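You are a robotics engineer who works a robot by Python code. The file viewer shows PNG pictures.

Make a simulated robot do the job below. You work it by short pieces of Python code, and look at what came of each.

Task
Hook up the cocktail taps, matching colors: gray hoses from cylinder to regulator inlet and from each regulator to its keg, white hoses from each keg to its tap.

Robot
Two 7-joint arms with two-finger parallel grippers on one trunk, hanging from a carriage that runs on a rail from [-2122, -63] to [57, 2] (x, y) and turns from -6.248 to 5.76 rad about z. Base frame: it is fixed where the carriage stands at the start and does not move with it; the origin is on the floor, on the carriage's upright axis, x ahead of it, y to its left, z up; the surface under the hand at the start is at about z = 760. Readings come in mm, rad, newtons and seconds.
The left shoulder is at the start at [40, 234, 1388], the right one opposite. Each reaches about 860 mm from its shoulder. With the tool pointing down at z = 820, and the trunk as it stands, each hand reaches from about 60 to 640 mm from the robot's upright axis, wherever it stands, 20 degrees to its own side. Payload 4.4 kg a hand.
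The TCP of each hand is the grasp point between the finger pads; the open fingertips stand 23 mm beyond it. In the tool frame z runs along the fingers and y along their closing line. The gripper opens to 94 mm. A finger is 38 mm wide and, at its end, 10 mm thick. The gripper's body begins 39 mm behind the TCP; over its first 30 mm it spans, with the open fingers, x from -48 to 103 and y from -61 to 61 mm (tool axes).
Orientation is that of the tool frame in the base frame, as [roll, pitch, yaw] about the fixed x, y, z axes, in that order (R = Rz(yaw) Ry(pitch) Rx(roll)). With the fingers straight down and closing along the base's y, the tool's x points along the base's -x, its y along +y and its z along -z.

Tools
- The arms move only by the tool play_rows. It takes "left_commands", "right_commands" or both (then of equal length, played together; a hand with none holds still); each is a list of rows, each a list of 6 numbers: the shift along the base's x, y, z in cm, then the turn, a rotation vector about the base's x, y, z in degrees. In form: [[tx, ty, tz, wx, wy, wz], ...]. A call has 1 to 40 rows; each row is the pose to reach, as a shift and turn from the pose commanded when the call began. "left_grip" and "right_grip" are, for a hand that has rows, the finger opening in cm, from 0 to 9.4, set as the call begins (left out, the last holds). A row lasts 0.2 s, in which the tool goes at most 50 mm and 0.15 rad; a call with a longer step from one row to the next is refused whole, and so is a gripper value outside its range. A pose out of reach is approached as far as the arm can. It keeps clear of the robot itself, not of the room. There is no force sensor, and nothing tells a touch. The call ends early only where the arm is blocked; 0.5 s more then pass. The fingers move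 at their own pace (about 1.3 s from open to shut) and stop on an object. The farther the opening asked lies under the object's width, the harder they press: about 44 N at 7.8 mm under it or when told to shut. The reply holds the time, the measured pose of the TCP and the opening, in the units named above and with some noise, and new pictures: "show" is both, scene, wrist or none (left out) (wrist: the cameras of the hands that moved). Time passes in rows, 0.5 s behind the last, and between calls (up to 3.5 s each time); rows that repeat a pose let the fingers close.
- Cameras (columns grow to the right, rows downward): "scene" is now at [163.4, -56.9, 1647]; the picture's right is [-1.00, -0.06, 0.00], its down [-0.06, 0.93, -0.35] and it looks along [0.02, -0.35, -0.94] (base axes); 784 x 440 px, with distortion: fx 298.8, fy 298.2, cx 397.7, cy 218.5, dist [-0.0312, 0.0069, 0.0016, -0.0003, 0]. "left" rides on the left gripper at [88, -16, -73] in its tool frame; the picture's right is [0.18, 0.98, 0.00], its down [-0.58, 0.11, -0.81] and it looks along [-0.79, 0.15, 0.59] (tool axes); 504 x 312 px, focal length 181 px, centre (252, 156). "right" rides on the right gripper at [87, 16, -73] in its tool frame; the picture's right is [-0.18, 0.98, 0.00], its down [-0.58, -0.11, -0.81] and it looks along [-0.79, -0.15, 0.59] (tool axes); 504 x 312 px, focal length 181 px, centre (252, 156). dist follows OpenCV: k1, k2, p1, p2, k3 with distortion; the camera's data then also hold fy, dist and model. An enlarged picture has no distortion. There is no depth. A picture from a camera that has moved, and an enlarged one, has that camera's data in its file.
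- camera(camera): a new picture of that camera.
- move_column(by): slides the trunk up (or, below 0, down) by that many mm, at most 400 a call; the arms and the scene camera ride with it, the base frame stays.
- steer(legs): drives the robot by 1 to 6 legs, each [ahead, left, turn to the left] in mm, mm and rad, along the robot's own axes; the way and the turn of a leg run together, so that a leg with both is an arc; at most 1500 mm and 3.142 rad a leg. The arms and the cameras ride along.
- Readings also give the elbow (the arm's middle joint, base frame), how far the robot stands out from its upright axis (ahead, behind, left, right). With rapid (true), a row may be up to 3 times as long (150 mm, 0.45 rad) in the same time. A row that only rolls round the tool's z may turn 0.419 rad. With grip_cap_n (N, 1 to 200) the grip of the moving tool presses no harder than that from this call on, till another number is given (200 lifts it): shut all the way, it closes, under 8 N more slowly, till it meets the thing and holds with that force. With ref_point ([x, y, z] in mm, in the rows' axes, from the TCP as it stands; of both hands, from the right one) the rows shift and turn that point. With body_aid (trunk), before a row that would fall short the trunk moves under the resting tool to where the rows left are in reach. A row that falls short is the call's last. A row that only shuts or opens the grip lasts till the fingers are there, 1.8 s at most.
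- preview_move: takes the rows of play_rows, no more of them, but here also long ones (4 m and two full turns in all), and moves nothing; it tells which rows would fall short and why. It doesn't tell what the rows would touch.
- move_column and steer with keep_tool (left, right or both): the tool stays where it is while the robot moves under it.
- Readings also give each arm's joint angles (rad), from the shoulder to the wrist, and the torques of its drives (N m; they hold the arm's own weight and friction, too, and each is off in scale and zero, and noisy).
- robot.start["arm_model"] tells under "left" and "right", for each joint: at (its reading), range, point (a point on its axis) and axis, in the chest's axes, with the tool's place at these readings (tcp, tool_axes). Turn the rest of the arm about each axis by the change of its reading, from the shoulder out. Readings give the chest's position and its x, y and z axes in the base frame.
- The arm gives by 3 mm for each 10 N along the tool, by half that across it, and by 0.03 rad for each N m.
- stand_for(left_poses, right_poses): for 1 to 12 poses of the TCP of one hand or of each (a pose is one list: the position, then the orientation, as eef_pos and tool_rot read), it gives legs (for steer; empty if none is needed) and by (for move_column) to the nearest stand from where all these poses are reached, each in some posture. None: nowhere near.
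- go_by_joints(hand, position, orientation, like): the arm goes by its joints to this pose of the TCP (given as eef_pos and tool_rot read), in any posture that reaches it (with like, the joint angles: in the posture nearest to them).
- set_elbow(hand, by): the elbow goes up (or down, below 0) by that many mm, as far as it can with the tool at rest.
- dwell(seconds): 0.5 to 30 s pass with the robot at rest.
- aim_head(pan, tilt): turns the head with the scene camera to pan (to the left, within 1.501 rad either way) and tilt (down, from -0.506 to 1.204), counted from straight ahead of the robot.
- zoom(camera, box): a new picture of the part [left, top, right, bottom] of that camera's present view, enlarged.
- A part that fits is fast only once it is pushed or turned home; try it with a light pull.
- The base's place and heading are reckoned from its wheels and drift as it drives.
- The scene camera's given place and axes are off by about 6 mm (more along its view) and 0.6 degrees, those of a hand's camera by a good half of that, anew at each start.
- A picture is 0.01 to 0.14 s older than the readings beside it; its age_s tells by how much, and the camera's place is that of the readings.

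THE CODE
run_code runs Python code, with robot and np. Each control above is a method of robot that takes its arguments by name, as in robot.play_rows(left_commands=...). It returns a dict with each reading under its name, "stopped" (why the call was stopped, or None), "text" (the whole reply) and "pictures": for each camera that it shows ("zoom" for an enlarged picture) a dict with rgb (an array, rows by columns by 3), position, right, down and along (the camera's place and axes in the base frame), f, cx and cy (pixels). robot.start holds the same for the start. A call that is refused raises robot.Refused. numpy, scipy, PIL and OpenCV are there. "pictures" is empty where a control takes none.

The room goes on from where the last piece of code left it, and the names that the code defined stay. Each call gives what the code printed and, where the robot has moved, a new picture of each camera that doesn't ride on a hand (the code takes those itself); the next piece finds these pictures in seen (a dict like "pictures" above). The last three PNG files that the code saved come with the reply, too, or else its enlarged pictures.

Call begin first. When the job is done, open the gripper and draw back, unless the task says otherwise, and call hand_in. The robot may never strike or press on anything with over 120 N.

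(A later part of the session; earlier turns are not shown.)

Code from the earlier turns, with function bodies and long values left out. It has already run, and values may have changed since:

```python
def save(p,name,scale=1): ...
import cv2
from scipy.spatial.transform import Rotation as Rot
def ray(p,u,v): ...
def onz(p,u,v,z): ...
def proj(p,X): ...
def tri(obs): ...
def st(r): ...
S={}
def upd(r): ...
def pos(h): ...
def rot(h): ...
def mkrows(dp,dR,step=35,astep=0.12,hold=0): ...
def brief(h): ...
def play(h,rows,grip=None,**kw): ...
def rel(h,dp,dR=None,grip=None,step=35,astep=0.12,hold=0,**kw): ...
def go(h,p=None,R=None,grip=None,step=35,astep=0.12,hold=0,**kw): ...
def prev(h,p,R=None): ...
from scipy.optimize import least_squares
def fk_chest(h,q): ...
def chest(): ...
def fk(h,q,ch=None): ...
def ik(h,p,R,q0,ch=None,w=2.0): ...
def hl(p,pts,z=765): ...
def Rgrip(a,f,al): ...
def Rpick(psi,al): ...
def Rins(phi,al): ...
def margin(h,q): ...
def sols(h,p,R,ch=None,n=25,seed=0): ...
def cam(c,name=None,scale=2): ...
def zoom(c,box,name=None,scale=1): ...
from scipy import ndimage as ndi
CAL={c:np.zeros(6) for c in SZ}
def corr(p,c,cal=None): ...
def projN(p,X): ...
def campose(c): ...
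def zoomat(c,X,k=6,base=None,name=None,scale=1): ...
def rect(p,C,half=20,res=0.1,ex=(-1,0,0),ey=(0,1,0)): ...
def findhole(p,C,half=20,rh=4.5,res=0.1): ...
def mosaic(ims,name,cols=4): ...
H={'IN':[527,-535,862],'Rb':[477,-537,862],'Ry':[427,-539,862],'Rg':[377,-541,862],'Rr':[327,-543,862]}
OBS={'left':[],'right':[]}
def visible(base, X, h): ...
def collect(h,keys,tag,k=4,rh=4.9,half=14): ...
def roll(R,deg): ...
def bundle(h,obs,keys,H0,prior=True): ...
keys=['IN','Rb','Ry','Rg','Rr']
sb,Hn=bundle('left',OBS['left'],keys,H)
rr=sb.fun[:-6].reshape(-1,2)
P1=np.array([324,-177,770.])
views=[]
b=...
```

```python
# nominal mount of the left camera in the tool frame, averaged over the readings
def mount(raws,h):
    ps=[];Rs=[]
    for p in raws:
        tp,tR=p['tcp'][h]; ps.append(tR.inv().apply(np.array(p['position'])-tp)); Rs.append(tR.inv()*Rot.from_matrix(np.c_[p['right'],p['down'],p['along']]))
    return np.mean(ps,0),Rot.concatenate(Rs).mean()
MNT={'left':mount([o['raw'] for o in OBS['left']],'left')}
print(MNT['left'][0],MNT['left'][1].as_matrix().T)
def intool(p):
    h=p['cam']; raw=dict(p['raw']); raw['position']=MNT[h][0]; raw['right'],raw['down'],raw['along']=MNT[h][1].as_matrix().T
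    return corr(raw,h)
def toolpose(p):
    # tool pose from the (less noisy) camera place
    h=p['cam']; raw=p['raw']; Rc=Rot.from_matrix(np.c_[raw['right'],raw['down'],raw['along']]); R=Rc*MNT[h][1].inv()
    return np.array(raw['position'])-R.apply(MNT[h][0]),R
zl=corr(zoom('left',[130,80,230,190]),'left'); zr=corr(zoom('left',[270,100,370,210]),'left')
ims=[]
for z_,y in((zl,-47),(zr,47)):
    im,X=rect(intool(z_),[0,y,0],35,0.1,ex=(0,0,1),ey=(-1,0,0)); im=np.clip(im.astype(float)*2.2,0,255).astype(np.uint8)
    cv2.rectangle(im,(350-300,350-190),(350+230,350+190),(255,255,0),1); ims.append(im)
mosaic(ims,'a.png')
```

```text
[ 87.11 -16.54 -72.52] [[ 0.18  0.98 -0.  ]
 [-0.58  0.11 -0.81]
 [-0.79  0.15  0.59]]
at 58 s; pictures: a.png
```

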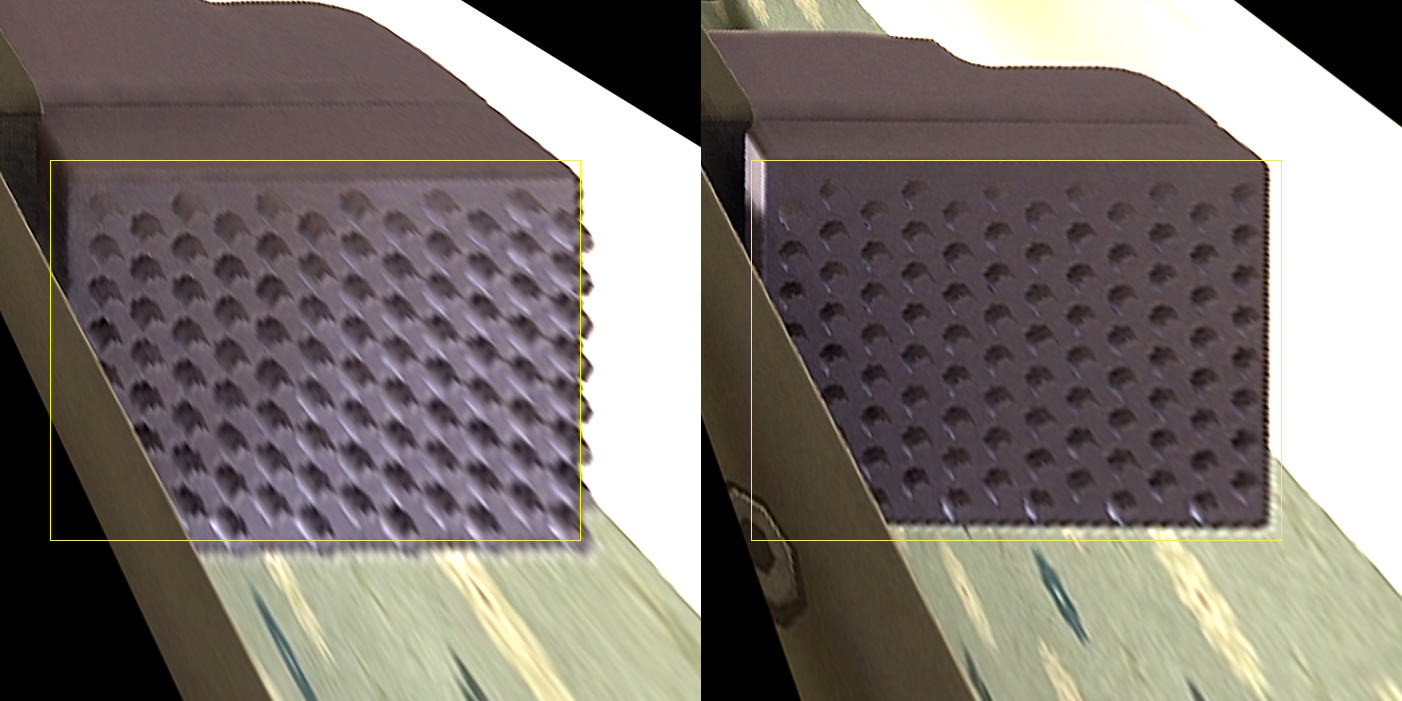

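```python
PD=dict(R=9.0,L=30.0,r=4.3,l=14.0)
def unit(v): v=np.array(v,float); return v/np.linalg.norm(v)
def plugpts(p,C,a,parts='sfbp',D=None,sides=(1,-1)):
    """model edge points X and a second point that gives the outward direction; C = centre of the front shoulder"""
    D=D or PD; R,L,r,l=D['R'],D['L'],D['r'],D['l']
    o=np.array(p['position'])-C; oa=o@a; e1=o-oa*a; d=np.linalg.norm(e1); e1/=d; e2=np.cross(a,e1)
    X=[];T=[];K=[]
    def rad(t): return np.cos(t)*e1+np.sin(t)*e2
    t0=np.arccos(R/d)
    if 's' in parts:
        for sg in sides:
            for s_ in np.linspace(-L+3,-2,14): X.append(C+s_*a+R*rad(sg*t0)); T.append(a); K.append('s')
    if 'f' in parts:
        for t in np.linspace(-t0*0.85,t0*0.85,20): X.append(C+(R-0.15)*rad(t)-0.15*a); T.append(np.cross(a,rad(t))); K.append('f')
    if 'b' in parts:
        ts=np.r_[np.linspace(0.6,t0*0.9,6),-np.linspace(0.6,t0*0.9,6)]
        if oa<-L: ts=np.r_[np.linspace(t0*1.1,2.3,6),-np.linspace(t0*1.1,2.3,6)]
        for t in ts: X.append(C-(L-0.3)*a+(R-0.3)*rad(t)); T.append(np.cross(a,rad(t))); K.append('b')
    if 'p' in parts:
        t1=np.arccos(r/d); hid=max(0,-oa/d*np.sqrt(R*R-r*r))
        for sg in (1,-1):
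            for s_ in np.linspace(min(hid+1.5,l-2.2),l-2,6): X.append(C+s_*a+r*rad(sg*t1)); T.append(a); K.append('p')
    return np.array(X),np.array(T),np.array(K)
def edgeimg(p):
    if 'E' not in p:
        f=cv2.GaussianBlur(p['rgb'].astype(np.float32),(0,0),0.8)+10; lg=np.log(f)
        p['E']=np.stack([lg.mean(2),3*(lg[...,0]-lg[...,2])],-1)
    return p['E']
def snap(p,X,T,rng):
    uv=projN(p,X); tv=projN(p,X+T*0.1)-uv; tv/=np.linalg.norm(tv,axis=1)[:,None]; n=np.c_[-tv[:,1],tv[:,0]]
    sc=p['f']/((X-p['position'])@p['along']); E=edgeimg(p); k=np.linspace(-1,1,81)
    offs=k[None]*rng*sc[:,None]; G=0
    for ch in range(2):
        pr_=0
        for w_ in(-1.5,0,1.5):
            P=uv[:,None]+offs[...,None]*n[:,None]+w_*tv[:,None]-0.5
            pr_=pr_+ndi.map_coordinates(E[...,ch],[P[...,1],P[...,0]],order=1,mode='nearest')
        G=G+np.gradient(pr_,axis=1)**2
    G=np.sqrt(G)*np.exp(-0.5*(k/1.0)**2); j=G.argmax(1)
    tgt=uv+offs[np.arange(len(X)),j][:,None]*n
    ok=(uv[:,0]>2)&(uv[:,0]<p['rgb'].shape[1]-2)&(uv[:,1]>2)&(uv[:,1]<p['rgb'].shape[0]-2)
    return tgt,n,sc,ok
def fitplug(views,C,a,parts='sfbp',prior=None,D=None,freeD=False,rngs=(3,2,1.2,0.7,0.5),sides=(1,-1)):
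    C=np.array(C,float); a=unit(a); D=dict(D or PD)
    for rng in rngs:
        data=[]
        for p in views:
            X,T,K=plugpts(p,C,a,parts,D,sides); data.append(snap(p,X,T,rng))
        b1=unit(np.cross(a,[0.3,0.5,0.81])); b2=np.cross(a,b1)
        def un(x):
            DD=dict(D)
            if freeD: DD['R']+=x[5]; DD['L']+=x[6]; DD['r']+=x[7]
            return C+x[:3],unit(a+x[3]*b1/20+x[4]*b2/20),DD
        def f(x):
            C_,a_,DD=un(x); out=[]
            for p,(tgt,n,sc,ok) in zip(views,data):
                X,_,_=plugpts(p,C_,a_,parts,DD,sides); out.append(((projN(p,X)-tgt)*n).sum(1)/sc*ok)
            out.append(x*0.01)
            if prior: out.append(prior(C_,a_))
            return np.concatenate(out)
        s=least_squares(f,np.zeros(8 if freeD else 5),loss='cauchy',f_scale=max(0.15,rng/6)); C,a,D=un(s.x)
    return C,a,D,np.median(abs(s.fun))
def drawplug(p,C,a,D=None,k=1.5,gain=1.0,extra=None):
    D=D or PD; im=cv2.resize(np.clip(p['rgb']*gain,0,255).astype(np.uint8),None,fx=k,fy=k,interpolation=cv2.INTER_CUBIC)
    X,T,K=plugpts(p,C,a,'sfbp',D)
    for u,v in projN(p,X)*k-0.5: cv2.circle(im,(int(round(u)),int(round(v))),1,(255,0,0),-1)
    b1=unit(np.cross(a,[0.3,0.5,0.81])); b2=np.cross(a,b1); t=np.linspace(0,2*np.pi,30)[:,None]
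    for u,v in projN(p,C+(D['l']-1.3)*a+D['r']*(np.cos(t)*b1+np.sin(t)*b2))*k-0.5: cv2.circle(im,(int(round(u)),int(round(v))),0,(0,255,0),-1)
    if extra is not None:
        for u,v in projN(p,extra)*k-0.5: cv2.circle(im,(int(round(u)),int(round(v))),1,(0,255,255),-1)
    return im
C0=P1+[-(247-267)*0.15,(428-267)*0.15,0]
for vs in ([views[0]],[views[1]],[views[2]]):
    print(fitplug(vs,C0,[0,1,0],prior=lambda C,a:np.array([a[2]*100])))
C,a,D,e=fitplug(views,C0,[0,1,0],freeD=True); print(C,a,D,e)
mosaic([drawplug(v,C,a,D) for v in views],'a.png',2)
```

```text
(array([ 326.91, -152.13,  772.56]), array([-0.02,  1.  ,  0.  ]), {'R': 9.0, 'L': 30.0, 'r': 4.3, 'l': 14.0}, np.float64(0.10064793017676299))
(array([ 326.74, -152.63,  769.35]), array([-0.01,  1.  ,  0.  ]), {'R': 9.0, 'L': 30.0, 'r': 4.3, 'l': 14.0}, np.float64(0.04054958898528421))
(array([ 326.39, -155.17,  771.83]), array([-0.01,  1.  , -0.  ]), {'R': 9.0, 'L': 30.0, 'r': 4.3, 'l': 14.0}, np.float64(0.041238990895455914))
[ 326.64 -152.72  769.28] [-0.01  1.   -0.03] {'R': np.float64(9.238308487552017), 'L': np.float64(29.80243290060394), 'r': np.float64(4.421382909627515), 'l': 14.0} 0.09669966118284251
at 58 s; pictures: a.png
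```

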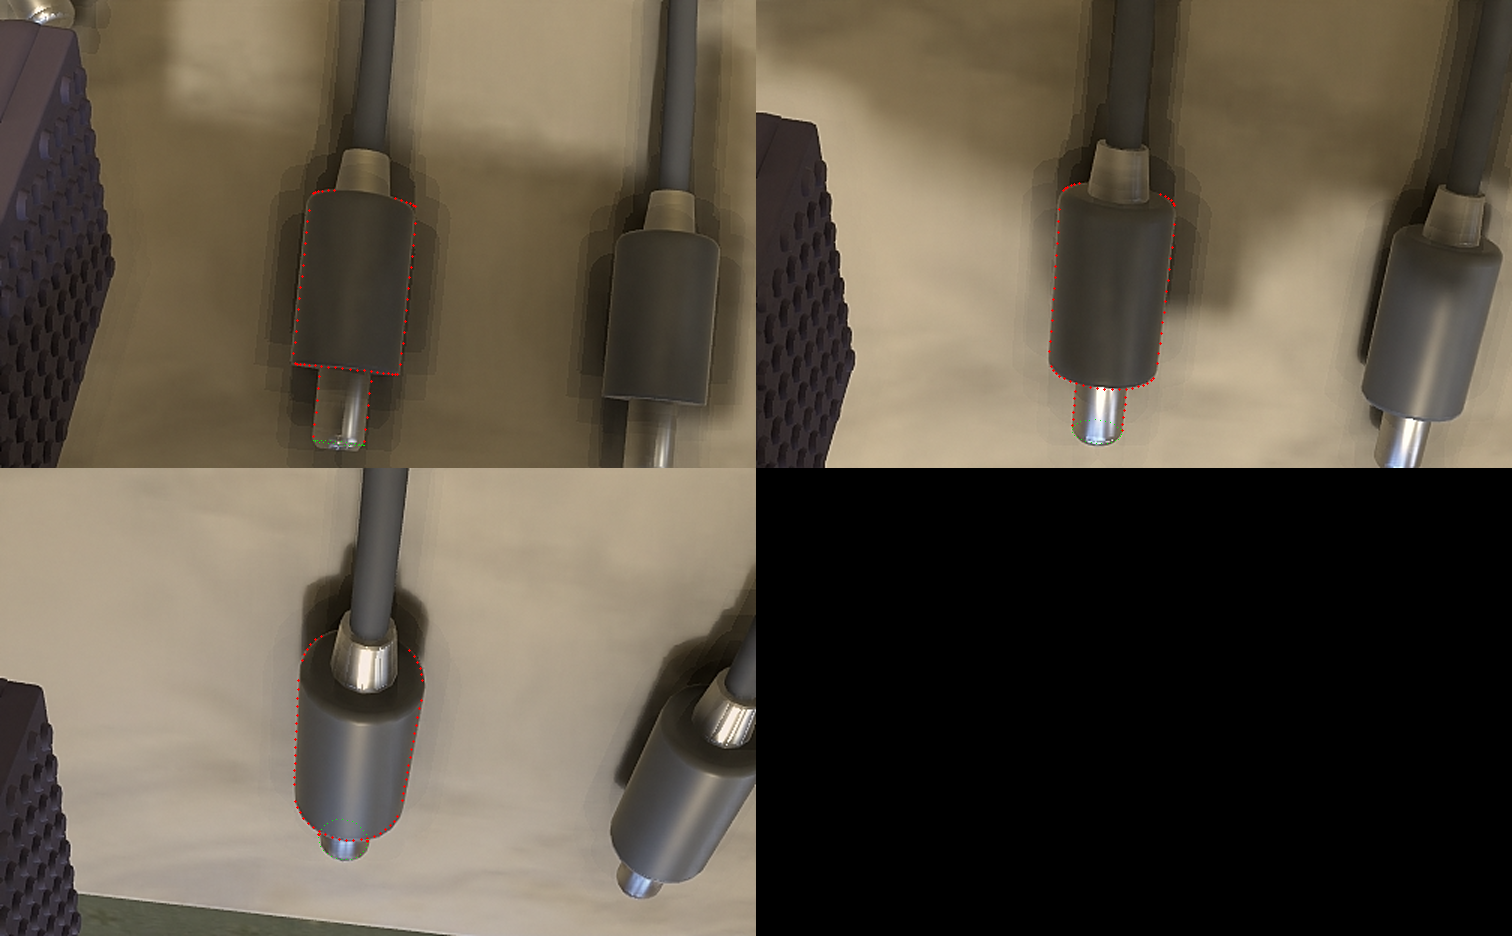

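```python
PD=dict(R=9.15,L=30.0,r=4.35,l=14.0); ZT=760.0
def tp(h): return toolpose(campose(h))
def goto(h,p,R=None,grip=None,tol=0.35,n=3,step=35,astep=0.12,verbose=False,**kw):
    p=np.array(p,float)
    for i in range(n+1):
        cp,cR=tp(h); dp=p-cp; dR=None if R is None else R*cR.inv(); ang=0 if R is None else dR.magnitude()
        if verbose: print('  err',dp,round(np.degrees(ang),2))
        if i==n or (np.linalg.norm(dp)<tol and ang<0.006 and (grip is None or i>0)): break
        r=rel(h,dp,dR,grip if i==0 else None,step,astep,hold=1,**kw)
        if r['stopped']: break
    return cp,cR
AL=6
def pickpose(C,a,al=AL,back=2.5,clear=1.2):
    a=unit([a[0],a[1],0]); R=Rgrip(a,[0,0,-1],al); t=np.radians(al)
    p=np.array(C,float)-a*(back+19*np.cos(t)+23*np.sin(t)); p[2]=ZT+clear+23*np.cos(t)+19*np.sin(t)
    return p,R
onTable=lambda C,a:np.array([a[2]*30,(C[2]-ZT-9.15)*2])
pp,Rp=pickpose(C,a); print(pp)
goto('left',pp+[0,0,25],Rp,grip=3.4,verbose=True)
b=campose('left'); v=zoomat('left',C-12*a,4,b)
C1,a1,_,e=fitplug([v],C,a,prior=onTable); print(C1,a1,e)
mosaic([drawplug(v,C1,a1),cv2.resize(b['rgb'],None,fx=1.5,fy=1.5)],'a.png',2); brief('left')
```

```text
[ 326.86 -176.52  786.06]
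  err [ 14.06  22.46 -23.18] 4.08
  err [-0.51 -0.52  1.59] 0.35
  err [ 0.16 -0.6  -0.71] 0.26
  err [ 0.52  0.51 -1.  ] 0.35
[ 326.68 -153.44  771.32] [-0.02  1.   -0.06] 0.02906325745192028
left pos [ 327.2 -178.4  811.2] rpy [-3.136, 0.108, -1.559] w 33.9 q [0.36, 0.997, -1.55, 1.979, 0.562, -1.066, -1.88] elb [581.3, -112.3, 1161.0] stopped None
at 60 s; pictures: scene, a.png
```

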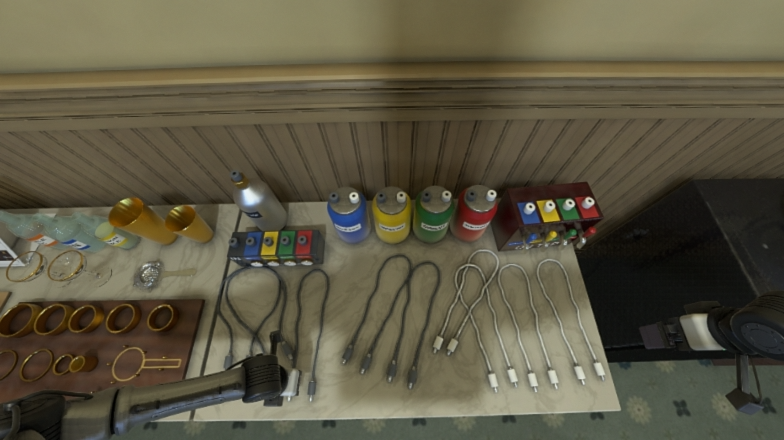

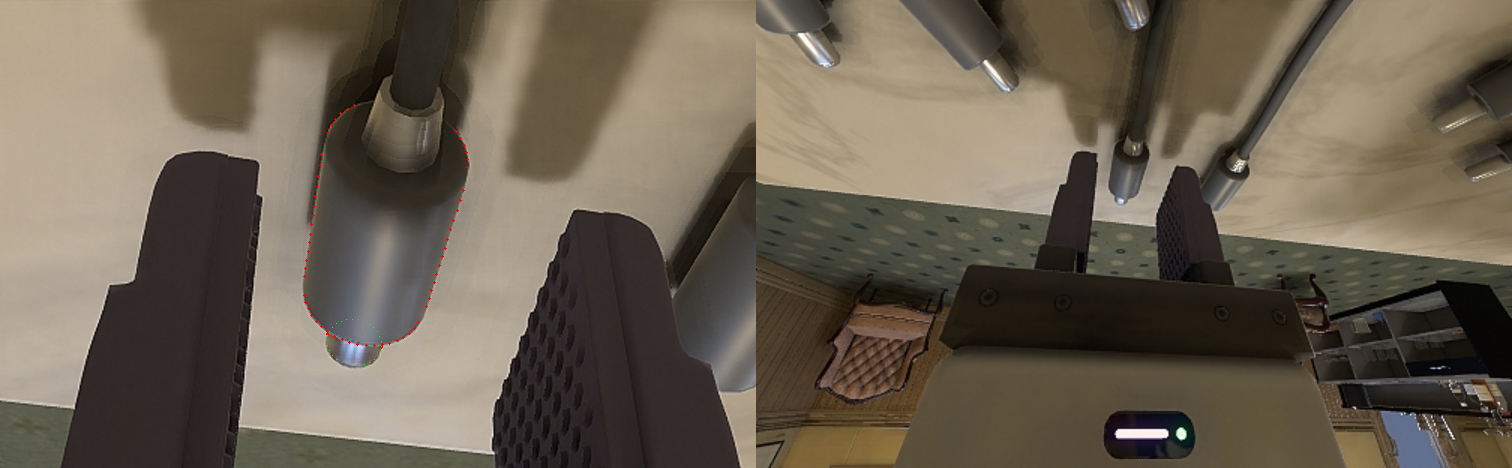

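```python
A=[];B=[]
for i in range(6):
    upd(robot.dwell(seconds=0.5)); A.append(np.r_[pos('left'),np.degrees((rot('left')*Rp.inv()).as_rotvec())]); c_,R_=tp('left'); B.append(np.r_[c_,np.degrees((R_*Rp.inv()).as_rotvec())])
print(np.mean(A,0),np.std(A,0)); print(np.mean(B,0),np.std(B,0))
m=(np.mean(A,0)+np.mean(B,0))/2
rel('left',pp-m[:3]+[0,0,1.0],Rot.from_rotvec(-np.radians(m[3:])),step=10,hold=2); brief('left')
b=campose('left'); v=zoomat('left',C-12*a,4,b)
C1,a1,_,e=fitplug([v],C,a,prior=onTable); print(C1,a1,e)
mosaic([drawplug(v,C1,a1),cv2.resize(b['rgb'],None,fx=1.5,fy=1.5)],'a.png',2)
```

```text
[ 327.1  -178.4   811.1     0.19   -0.32    0.1 ] [0. 0. 0. 0. 0. 0.]
[ 326.23 -177.05  812.06    0.22   -0.26    0.07] [0.   0.04 0.   0.   0.   0.  ]
left pos [ 326.4 -176.7  787.2] rpy [-3.136, 0.11, -1.559] w 33.9 q [0.34, 0.958, -1.557, 1.897, 0.548, -1.021, -1.888] elb [567.6, -114.7, 1154.3] stopped None
[ 326.85 -154.05  770.26] [-0.03  1.   -0.04] 0.028987684976461453
at 64 s; pictures: scene, a.png
```

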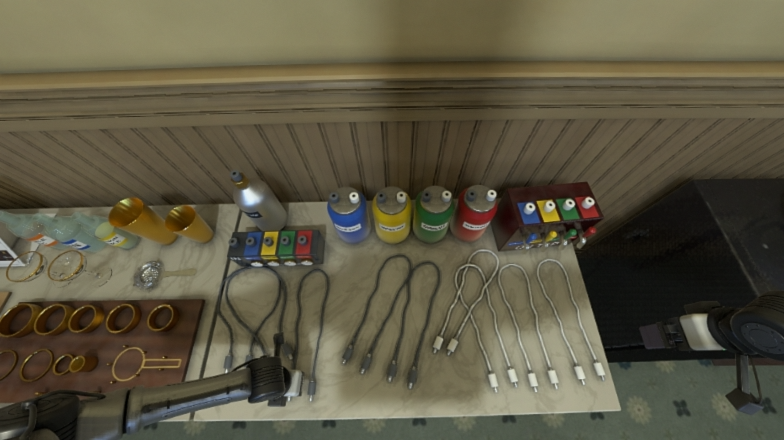

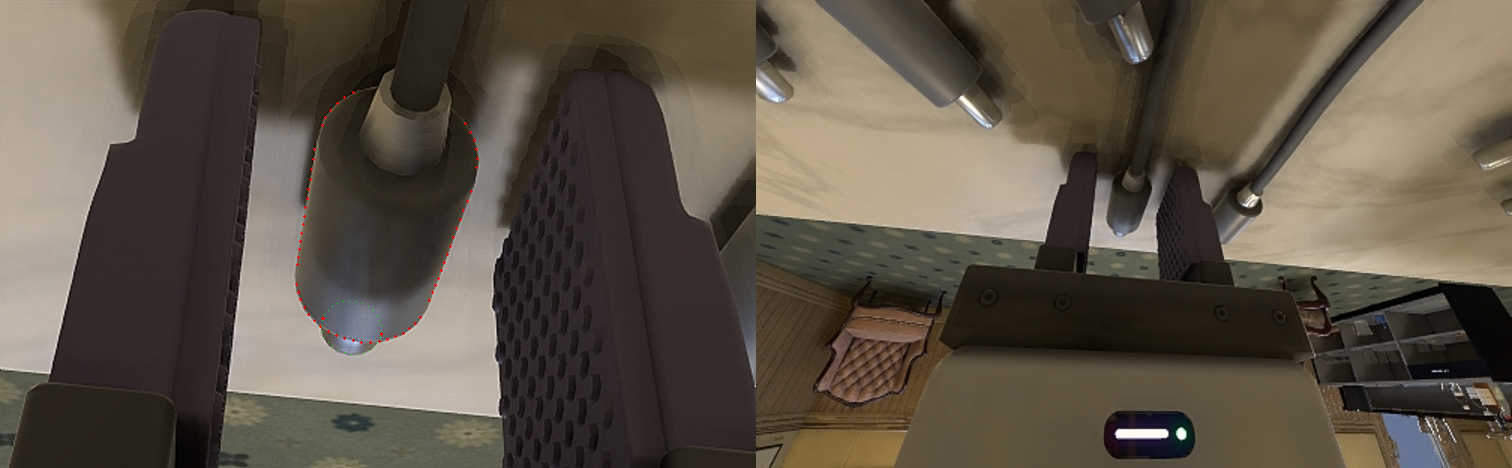

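```python
rel('left',[0.2,-0.7,-0.8],hold=1)
play('left',[[0,0,0,0,0,0]]*5,grip=0); brief('left')
b=campose('left'); v0=zoomat('left',C-12*a,4,b)
rel('left',[0,-10,50],step=15,hold=1); brief('left')
b=campose('left'); v=zoomat('left',C-12*a+[0,-10,50],4,b)
vt=intool(v); Ct=Rp.inv().apply(C-pp); at=Rp.inv().apply(a*[1,1,0]); print('nominal',Ct,at)
Ct1,at1,_,e=fitplug([vt],Ct,at,prior=lambda C,a:np.array([C[1]*0.3,a[1]*20])); print(Ct1,at1,e)
mosaic([cv2.resize(v0['rgb'],None,fx=1.5,fy=1.5),drawplug(vt,Ct1,at1,gain=1.4)],'a.png',2)
```

```text
left pos [ 325.7 -176.7  786.9] rpy [3.137, 0.109, -1.561] w 17.3 q [0.342, 0.96, -1.557, 1.894, 0.555, -1.009, -1.895] elb [567.9, -114.9, 1151.5] stopped None
left pos [ 327.1 -185.9  835.8] rpy [3.137, 0.109, -1.561] w 17.3 q [0.389, 1.033, -1.538, 2.049, 0.597, -1.103, -1.885] elb [587.4, -116.4, 1176.5] stopped None
nominal [-21.92  -0.    19.18] [-0.99 -0.    0.1 ]
[-28.07   1.71  23.61] [-1.   -0.03  0.03] 0.08682427678010593
at 68 s; pictures: scene, a.png
```

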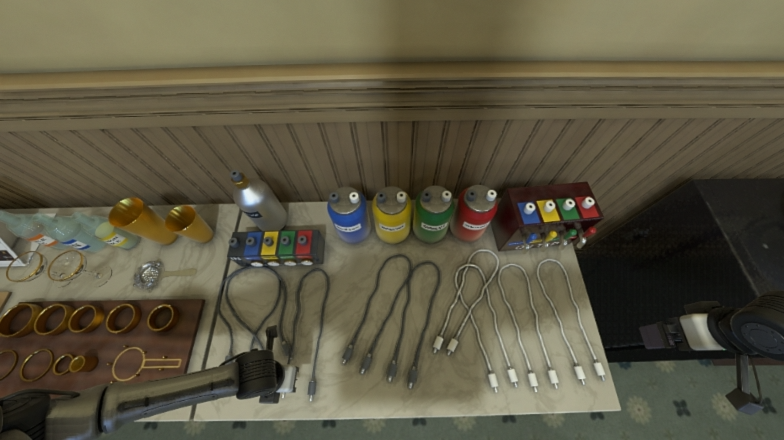

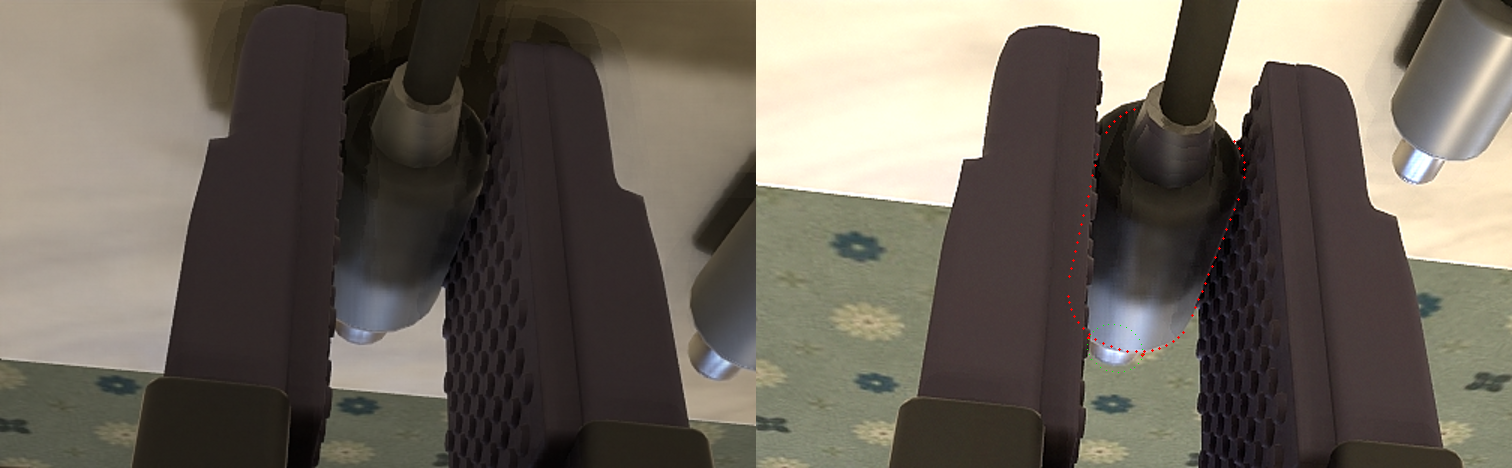

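```python
PD=dict(R=9.15,L=30.0,r=4.35,l=14.0,cs=38.0,cr=4.0,ts=13.2,tr=3.9)
def plugpts(p,C,a,parts='sfbp',D=None,sides=(1,-1)):
    D=D or PD; R,L,r,l=D['R'],D['L'],D['r'],D['l']
    o=np.array(p['position'])-C; oa=o@a; e1=o-oa*a; d=np.linalg.norm(e1); e1/=d; e2=np.cross(a,e1)
    X=[];T=[];K=[]
    def rad(t): return np.cos(t)*e1+np.sin(t)*e2
    def circ(s_,r_,ts,k):
        for t in ts: X.append(C+s_*a+r_*rad(t)); T.append(np.cross(a,rad(t))); K.append(k)
    t0=np.arccos(R/d); lim={sg:(1.0 if sg in sides else 0.4) for sg in(1,-1)}
    if 's' in parts:
        for sg in sides:
            for s_ in np.linspace(-L+3,-2,14): X.append(C+s_*a+R*rad(sg*t0)); T.append(a); K.append('s')
    if 'f' in parts: circ(-0.15,R-0.15,np.linspace(-t0*0.85*lim[-1],t0*0.85*lim[1],20),'f')
    if 'b' in parts:
        for sg in (1,-1):
            ts=np.linspace(0.6,t0*0.9,6)
            if oa<-L: ts=np.linspace(t0*1.1 if sg in sides else 1.95,2.35,6)
            circ(-(L-0.3),R-0.3,sg*ts,'b')
    if 'p' in parts:
        t1=np.arccos(r/d); hid=max(0,-oa/d*np.sqrt(R*R-r*r))
        for sg in sides:
            for s_ in np.linspace(min(hid+1.5,l-2.2),l-2,6): X.append(C+s_*a+r*rad(sg*t1)); T.append(a); K.append('p')
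    if 'c' in parts: circ(-D['cs'],D['cr'],np.linspace(-2.0,2.0,18),'c')
    if 't' in parts: circ(D['ts'],D['tr'],np.linspace(-0.7,0.7,12),'t')
    return np.array(X),np.array(T),np.array(K)
def fitplug(views,C,a,parts='sfbp',prior=None,D=None,free=(),rngs=(3,2,1.2,0.7,0.5),sides=(1,-1)):
    C=np.array(C,float); a=unit(a); D=dict(D or PD)
    for rng in rngs:
        data=[]
        for p in views:
            X,T,K=plugpts(p,C,a,parts,D,sides); data.append(snap(p,X,T,rng))
        b1=unit(np.cross(a,[0.3,0.5,0.81])); b2=np.cross(a,b1)
        def un(x):
            DD=dict(D)
            for i,k in enumerate(free): DD[k]+=x[5+i]
            return C+x[:3],unit(a+x[3]*b1/20+x[4]*b2/20),DD
        def f(x):
            C_,a_,DD=un(x); out=[]
            for p,(tgt,n,sc,ok) in zip(views,data):
                X,_,_=plugpts(p,C_,a_,parts,DD,sides); out.append(((projN(p,X)-tgt)*n).sum(1)/sc*ok)
            out.append(x*0.01)
            if prior: out.append(prior(C_,a_))
            return np.concatenate(out)
        fs=max(0.15,rng/6); npri=len(prior(C,a)) if prior else 0
        def loss(z):
            rho=np.array([np.log1p(z),1/(1+z),-1/(1+z)**2])
            if npri: rho[0,-npri:]=z[-npri:]; rho[1,-npri:]=1; rho[2,-npri:]=0
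            return rho
        s=least_squares(f,np.zeros(5+len(free)),loss=loss,f_scale=fs); C,a,D=un(s.x)
    return C,a,D,np.median(abs(s.fun))
def drawplug(p,C,a,D=None,k=1.5,gain=1.0,extra=None,parts='sfbpct',sides=(1,-1),gamma=1.0):
    D=D or PD; im=cv2.resize((np.clip(p['rgb']*gain/255.,0,1)**gamma*255).astype(np.uint8),None,fx=k,fy=k,interpolation=cv2.INTER_CUBIC)
    X,T,K=plugpts(p,C,a,parts,D,sides)
    for u,v in projN(p,X)*k-0.5: cv2.circle(im,(int(round(u)),int(round(v))),1,(255,0,0),-1)
    if extra is not None:
        for u,v in projN(p,extra)*k-0.5: cv2.circle(im,(int(round(u)),int(round(v))),1,(0,255,255),-1)
    return im
flat=lambda C,a:np.array([(a[2])*100])
ims=[]
for vv in (views[1],views[2]):
    C2,a2,_,e=fitplug([vv],C,a,'sfb',prior=flat)
    C3,a3,D3,e=fitplug([vv],C2,a2,'sfbpct',prior=flat,free=('cs','cr','ts','r','L'),rngs=(1,0.7,0.5)); print(C2,C3,a3,{k:round(float(x),2) for k,x in D3.items()},e)
    ims.append(drawplug(vv,C3,a3,D3,k=2))
v6=intool(zoomat('left',toolpose(b)[0]+toolpose(b)[1].apply([-8,0,18]),5,b))
pri=lambda C,a:np.array([C[1]*0.5,a[1]*30,(a[2]-0.105)*10])
Ct1,at1,_,e=fitplug([v6],Ct,at,'sfbct',prior=pri,sides=(-1,)); print(Ct1,at1,e)
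Ct2,at2,_,e=fitplug([v6],Ct,at,'sfbct',prior=pri,sides=(1,)); print(Ct2,at2,e)
ims+= [drawplug(v6,Ct1,at1,k=2,gamma=0.6,sides=(-1,)),drawplug(v6,Ct2,at2,k=2,gamma=0.6,sides=(1,))]
mosaic(ims,'a.png',2)
```

```text
[ 326.75 -152.31  768.38] [ 326.7  -153.54  770.96] [-0.01  1.   -0.  ] {'R': 9.15, 'L': 29.31, 'r': 4.36, 'l': 14.0, 'cs': 37.49, 'cr': 3.6, 'ts': 13.08, 'tr': 3.9} 0.023825321699071814
[ 326.35 -153.46  770.39] [ 326.37 -154.87  771.37] [-0.01  1.    0.  ] {'R': 9.15, 'L': 29.21, 'r': 4.23, 'l': 14.0, 'cs': 37.67, 'cr': 3.89, 'ts': 12.42, 'tr': 3.9} 0.013405117223081072
[-22.46   0.73  19.8 ] [-0.99 -0.    0.1 ] 0.08226265133953317
[-23.49   0.75  20.67] [-1.   -0.    0.09] 0.07941219993893459
at 68 s; pictures: none, as the robot has not moved
```

View /workdir/runs/start0/a.png

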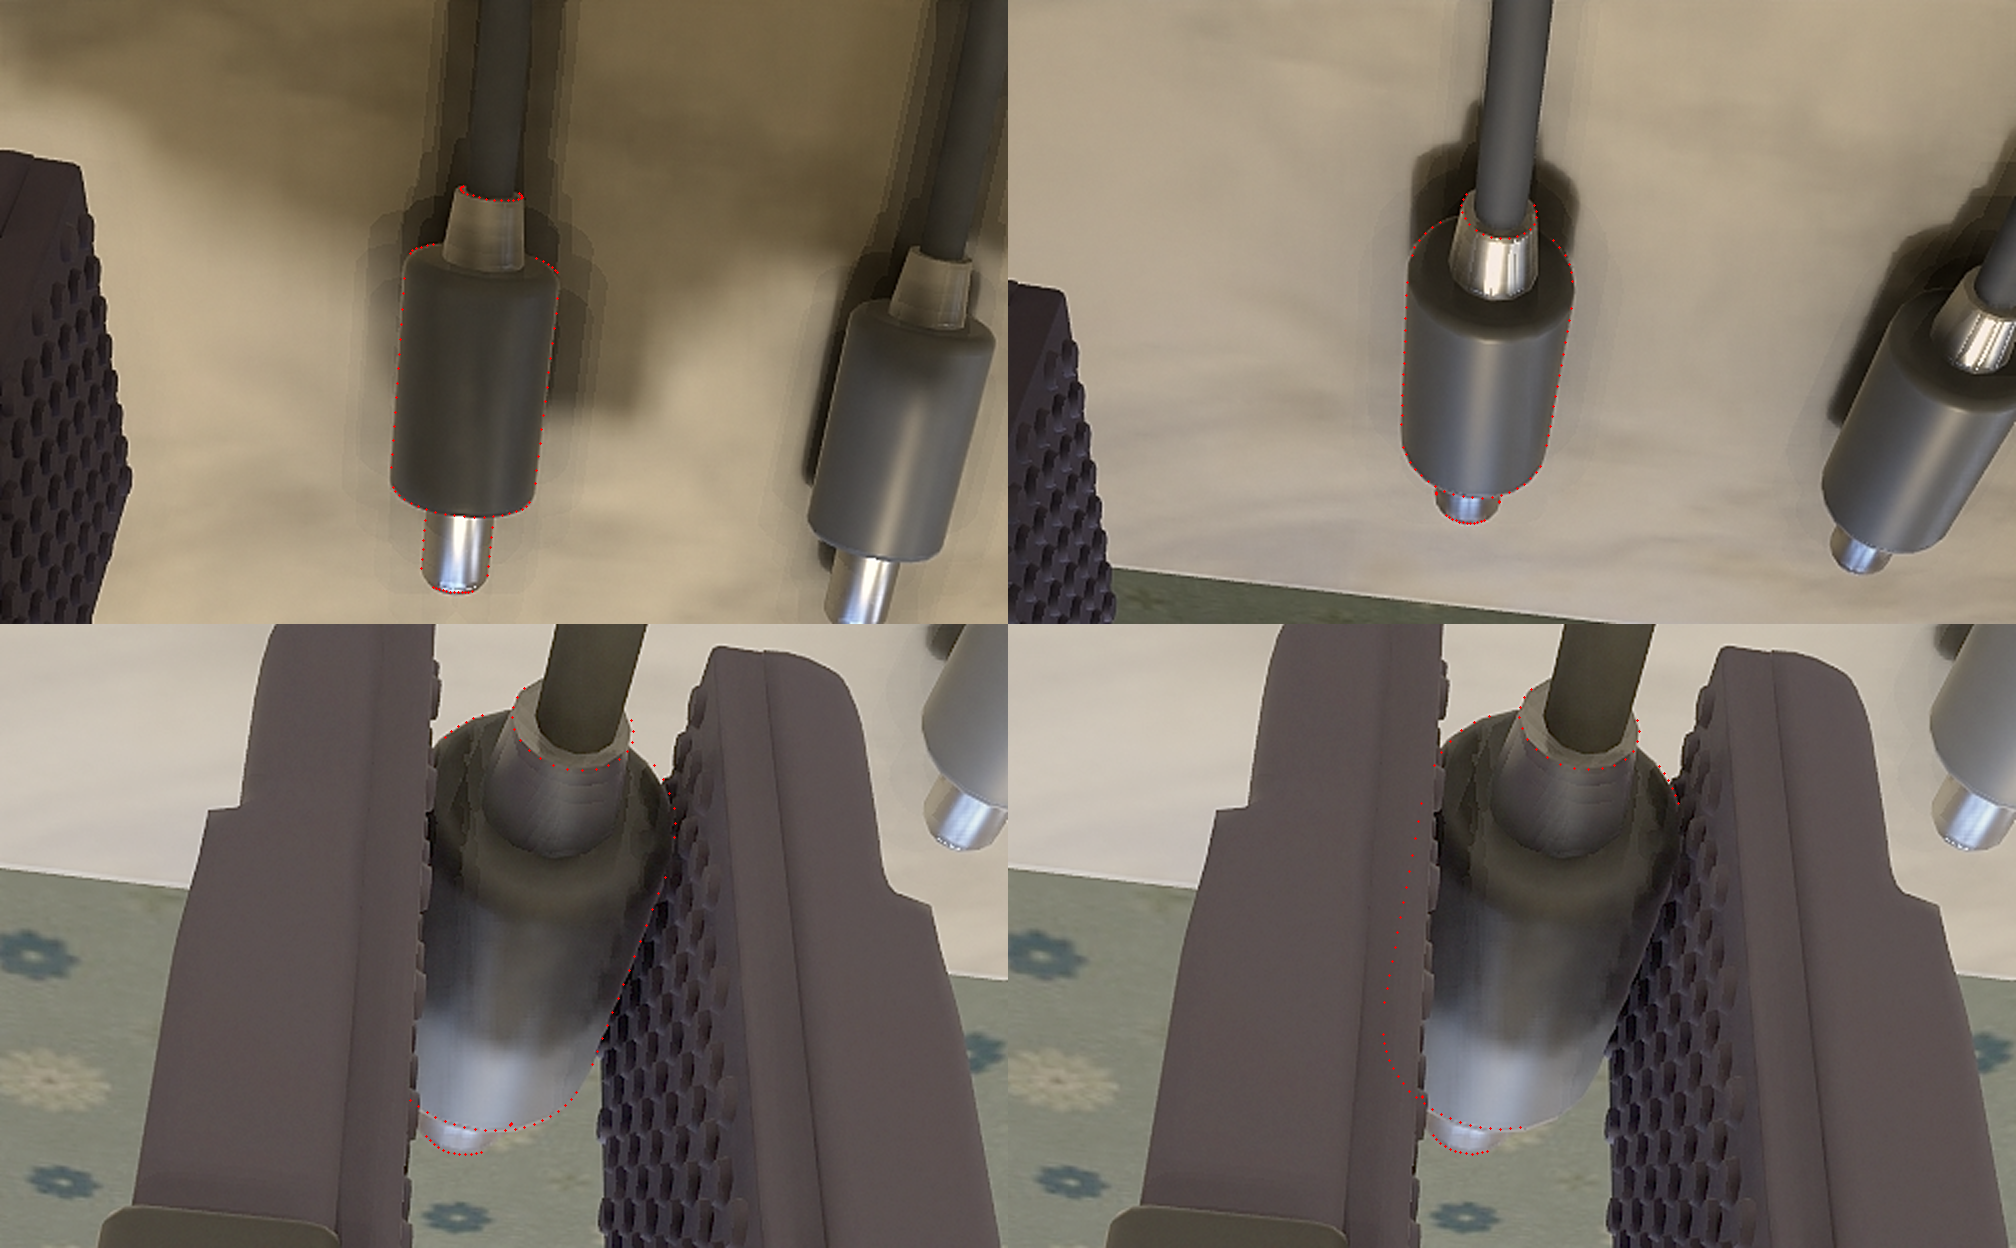

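```python
PD=dict(R=9.24,L=29.6,r=4.35,l=14.0,cs=38.1,cr=3.9,ts=12.6,tr=3.95)
SIDE={'left':(-1,),'right':(1,)}
def inhand(h,Ct0=None,at0=None,wp=10):
    Ct0=np.array([-22,0,19.2]) if Ct0 is None else Ct0; at0=np.array([-0.9945,0,0.1045]) if at0 is None else at0
    b=campose(h); c_,R_=toolpose(b); v=intool(zoomat(h,c_+R_.apply(Ct0+[12,0,-1]),5,b))
    pri=lambda C,a:np.array([(C[1]-YOFF[h])*0.5,a[1]*30,(a[2]-at0[2])*wp])
    Ct,at,_,e=fitplug([v],Ct0,at0,'sfbct',prior=pri,sides=SIDE[h])
    print('in hand',Ct,at,'pitch',round(np.degrees(np.arcsin(at[2])),1),'fit',round(e,3))
    return Ct,at,drawplug(v,Ct,at,k=1.5,gamma=0.6,sides=SIDE[h],parts='sfbct')
YOFF={'left':0.6,'right':0.0}
Ct,at,im=inhand('left')
go('left',[380,-300,930],Rins(-90,45)); 
go('left',[470,-400,950],Rins(-88,6)); brief('left')
Ct,at,im2=inhand('left'); b=campose('left')
mosaic([im,im2],'a.png',2); save(b,'b.png',2)
sc=campose('scene'); zoomat('scene',[420,-420,850],3,sc,'c.png',1.3)
```

```text
in hand [-22.44   0.65  19.69] [-1.  -0.   0.1] pitch 5.7 fit 0.043
left pos [ 470.1 -401.3  951.8] rpy [3.103, -1.472, -1.496] w 17.3 q [0.202, 1.162, -1.23, 1.763, -1.276, -1.016, -0.707] elb [613.4, -75.8, 1210.8] stopped None
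in hand [-22.63   0.75  19.77] [-1.    0.    0.08] pitch 4.5 fit 0.076
at 73 s; pictures: scene, a.png, b.png, c.png
```

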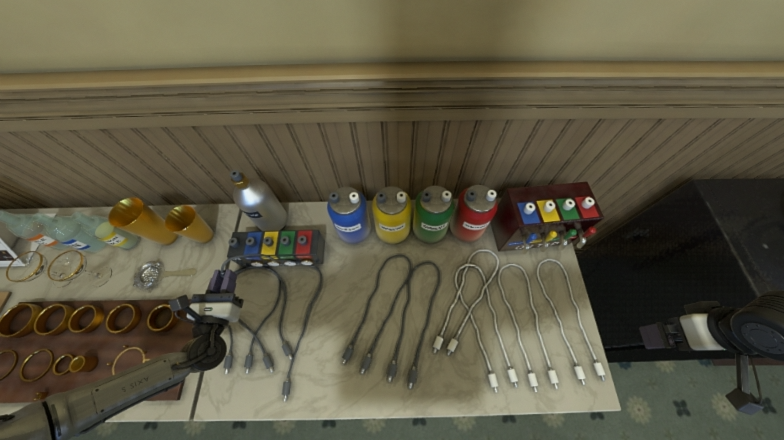

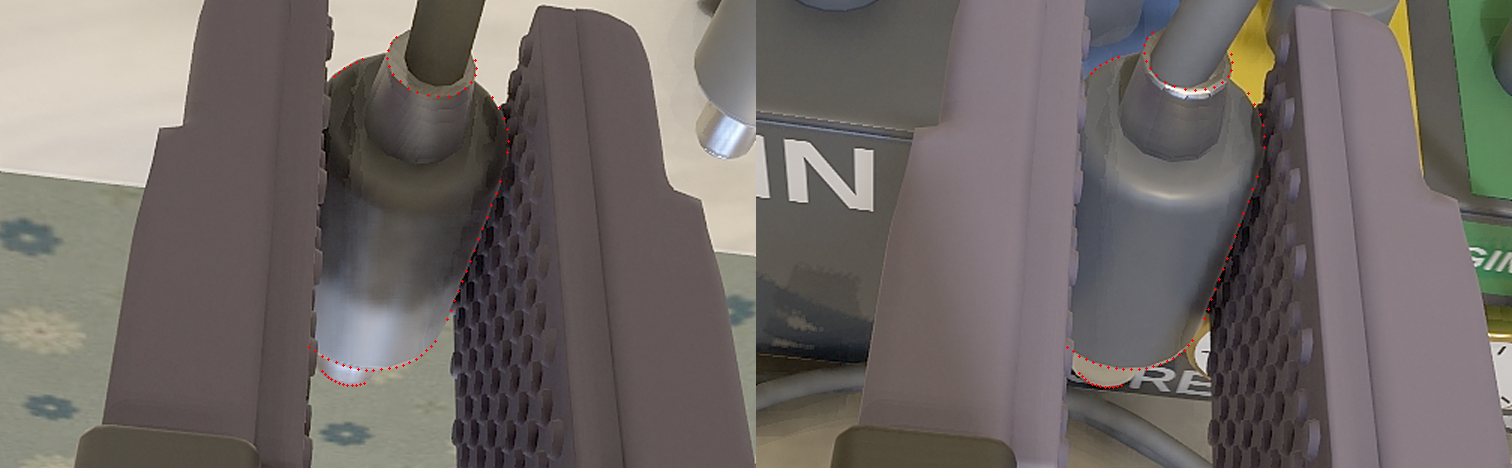

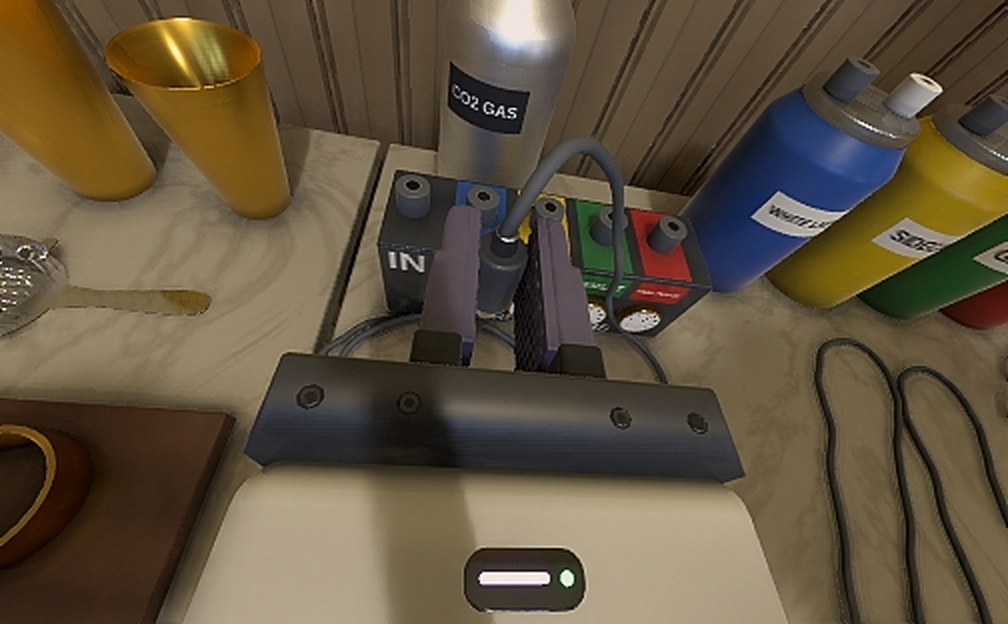

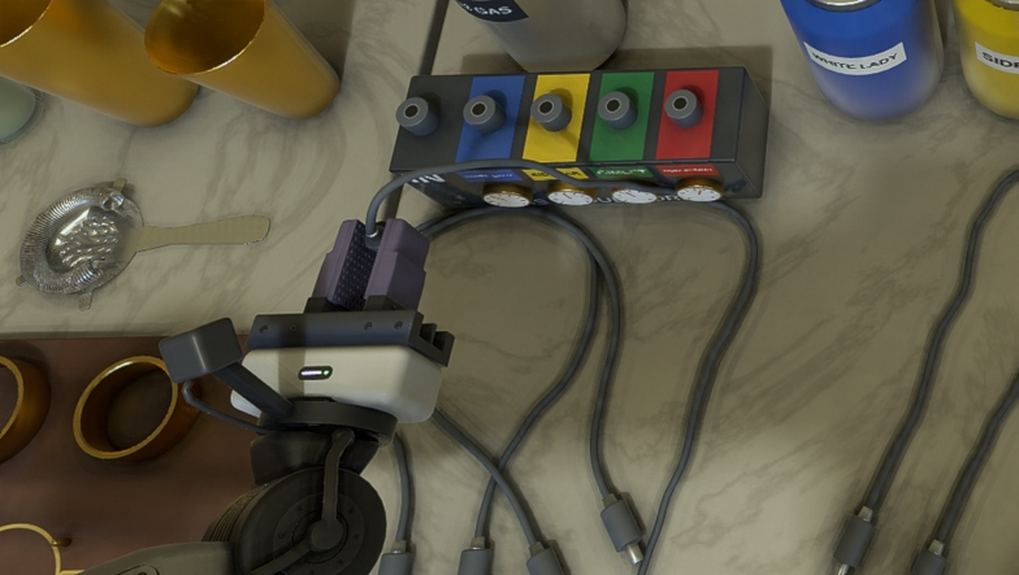

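```python
G={}
Ct,at=np.array([-22.5,0.68,19.7]),unit([-0.995,0,0.097]); G['left']=(Ct,at)
def tipoff(h): return G[h][0]+G[h][1]*PD['l']
def Rfor(h,phi): return Rins(phi,np.degrees(np.arcsin(G[h][1][2])))
def tipw(h,b=None):
    c_,R_=toolpose(b if b is not None else campose(h)); return c_+R_.apply(tipoff(h))
def hover(h,X,phi,dz,**kw):
    R=Rfor(h,phi); return go(h,np.array(X)+[0,0,dz]-R.apply(tipoff(h)),R,**kw)
def ring(p,C,r):
    t=np.linspace(0,2*np.pi,48)[:,None]; return np.array(C)+r*np.c_[np.cos(t),np.sin(t),0*t]
def look(h,key,half=14,rh=4.7):
    b=campose(h); T=tipw(h,b); p=zoomat(h,(np.array(H[key])+T)/2,6,b); f=findhole(p,H[key],half,rh)
    c_,R_=toolpose(b); ax=R_.apply(G[h][1])
    print('hole',f['X'],'r',round(f['r'],2),'score',round(float(f['score']),2),'fit',round(f['fit'],3),'tip',T,'d',f['X']-T,'axis',np.round(ax*100,1))
    im=drawplug(p,c_+R_.apply(G[h][0]),ax,k=1.5,gamma=0.7,sides=SIDE[h],parts='ft',extra=ring(p,[T[0],T[1],H[key][2]],rh))
    return f,T,im
hover('left',H['IN']+np.array([0,50,0]),-88,50); hover('left',H['IN'],-88,20,step=20,hold=1); brief('left')
f,T,im=look('left','IN'); b=campose('left')
mosaic([im,cv2.resize(f['vis'],(468,468))],'a.png',2); save(b,'b.png',2)
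```

```text
left pos [ 524.6 -520.4  929.2] rpy [-3.081, -1.471, -1.597] w 17.3 q [0.419, 0.998, -1.208, 1.325, -1.401, -0.749, -0.471] elb [579.9, -134.7, 1174.8] stopped None
hole [ 523.91 -536.92  869.56] r 4.91 score 0.47 fit 0.05 tip [ 524.51 -535.51  890.95] d [ -0.6   -1.41 -21.38] axis [   0.5    0.1 -100. ]
at 76 s; pictures: scene, a.png, b.png
```

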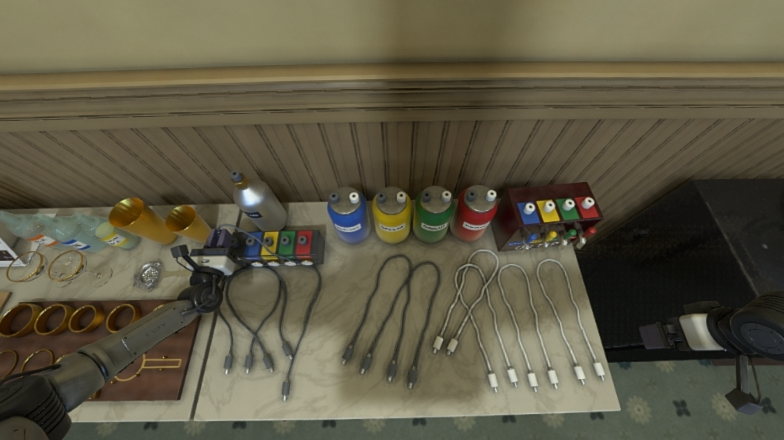

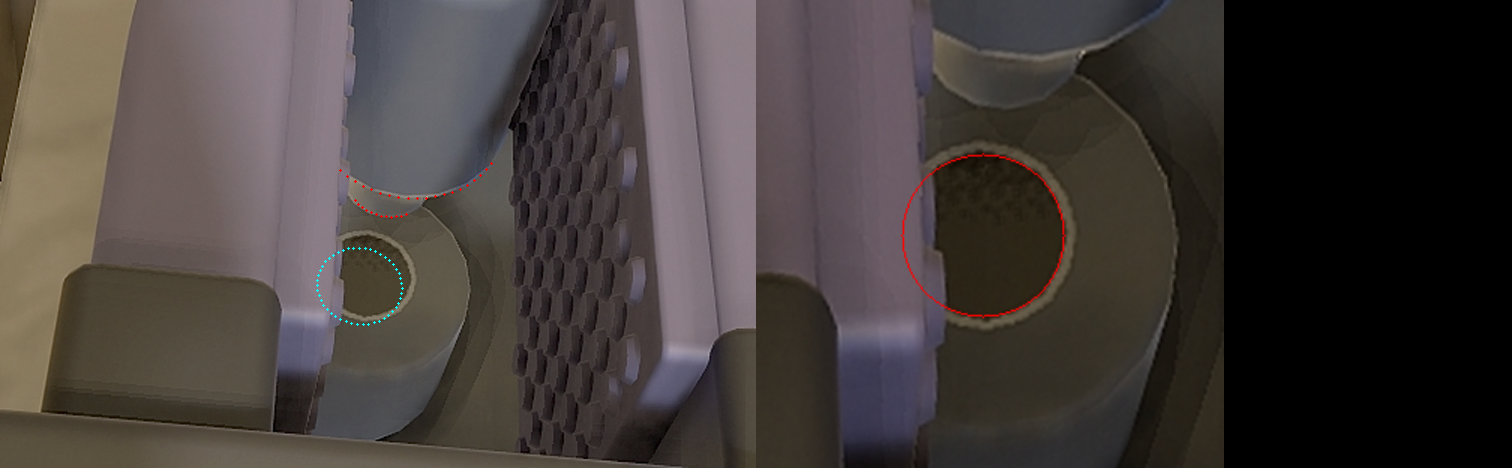

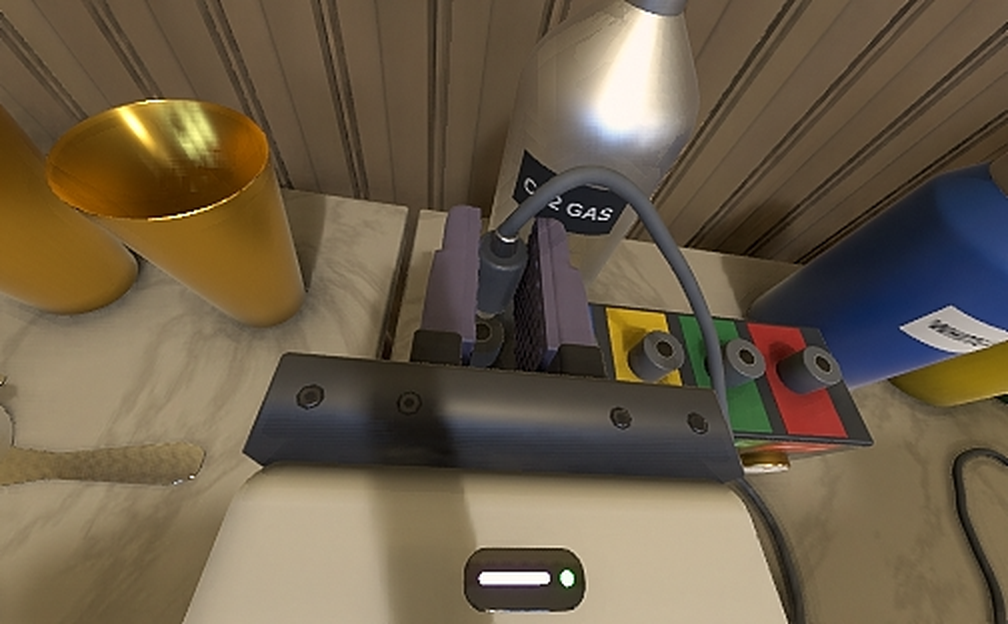

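```python
ims=[]
rel('left',[-0.6,-1.4,-9],step=10,hold=1); f,T,im=look('left','IN'); ims+=[im,cv2.resize(f['vis'],(468,468))]
d=f['X']-T
rel('left',[d[0],d[1],d[2]+4],step=10,hold=1); f,T,im=look('left','IN'); ims+=[im,cv2.resize(f['vis'],(468,468))]
mosaic(ims,'a.png',2); print(S['left_joint torques'])
```

```text
hole [ 523.92 -537.38  869.56] r 4.74 score 0.65 fit 0.127 tip [ 523.94 -537.31  881.26] d [ -0.01  -0.07 -11.7 ] axis [   0.7    0.  -100. ]
hole [ 523.87 -537.56  869.56] r 4.72 score 0.63 fit 0.123 tip [ 524.14 -537.55  873.61] d [-0.27 -0.01 -4.04] axis [   0.5   -0.  -100. ]
[10.68, 14.74, 6.37, -0.1, -0.27, -1.18, 0.0]
at 77 s; pictures: scene, a.png
```

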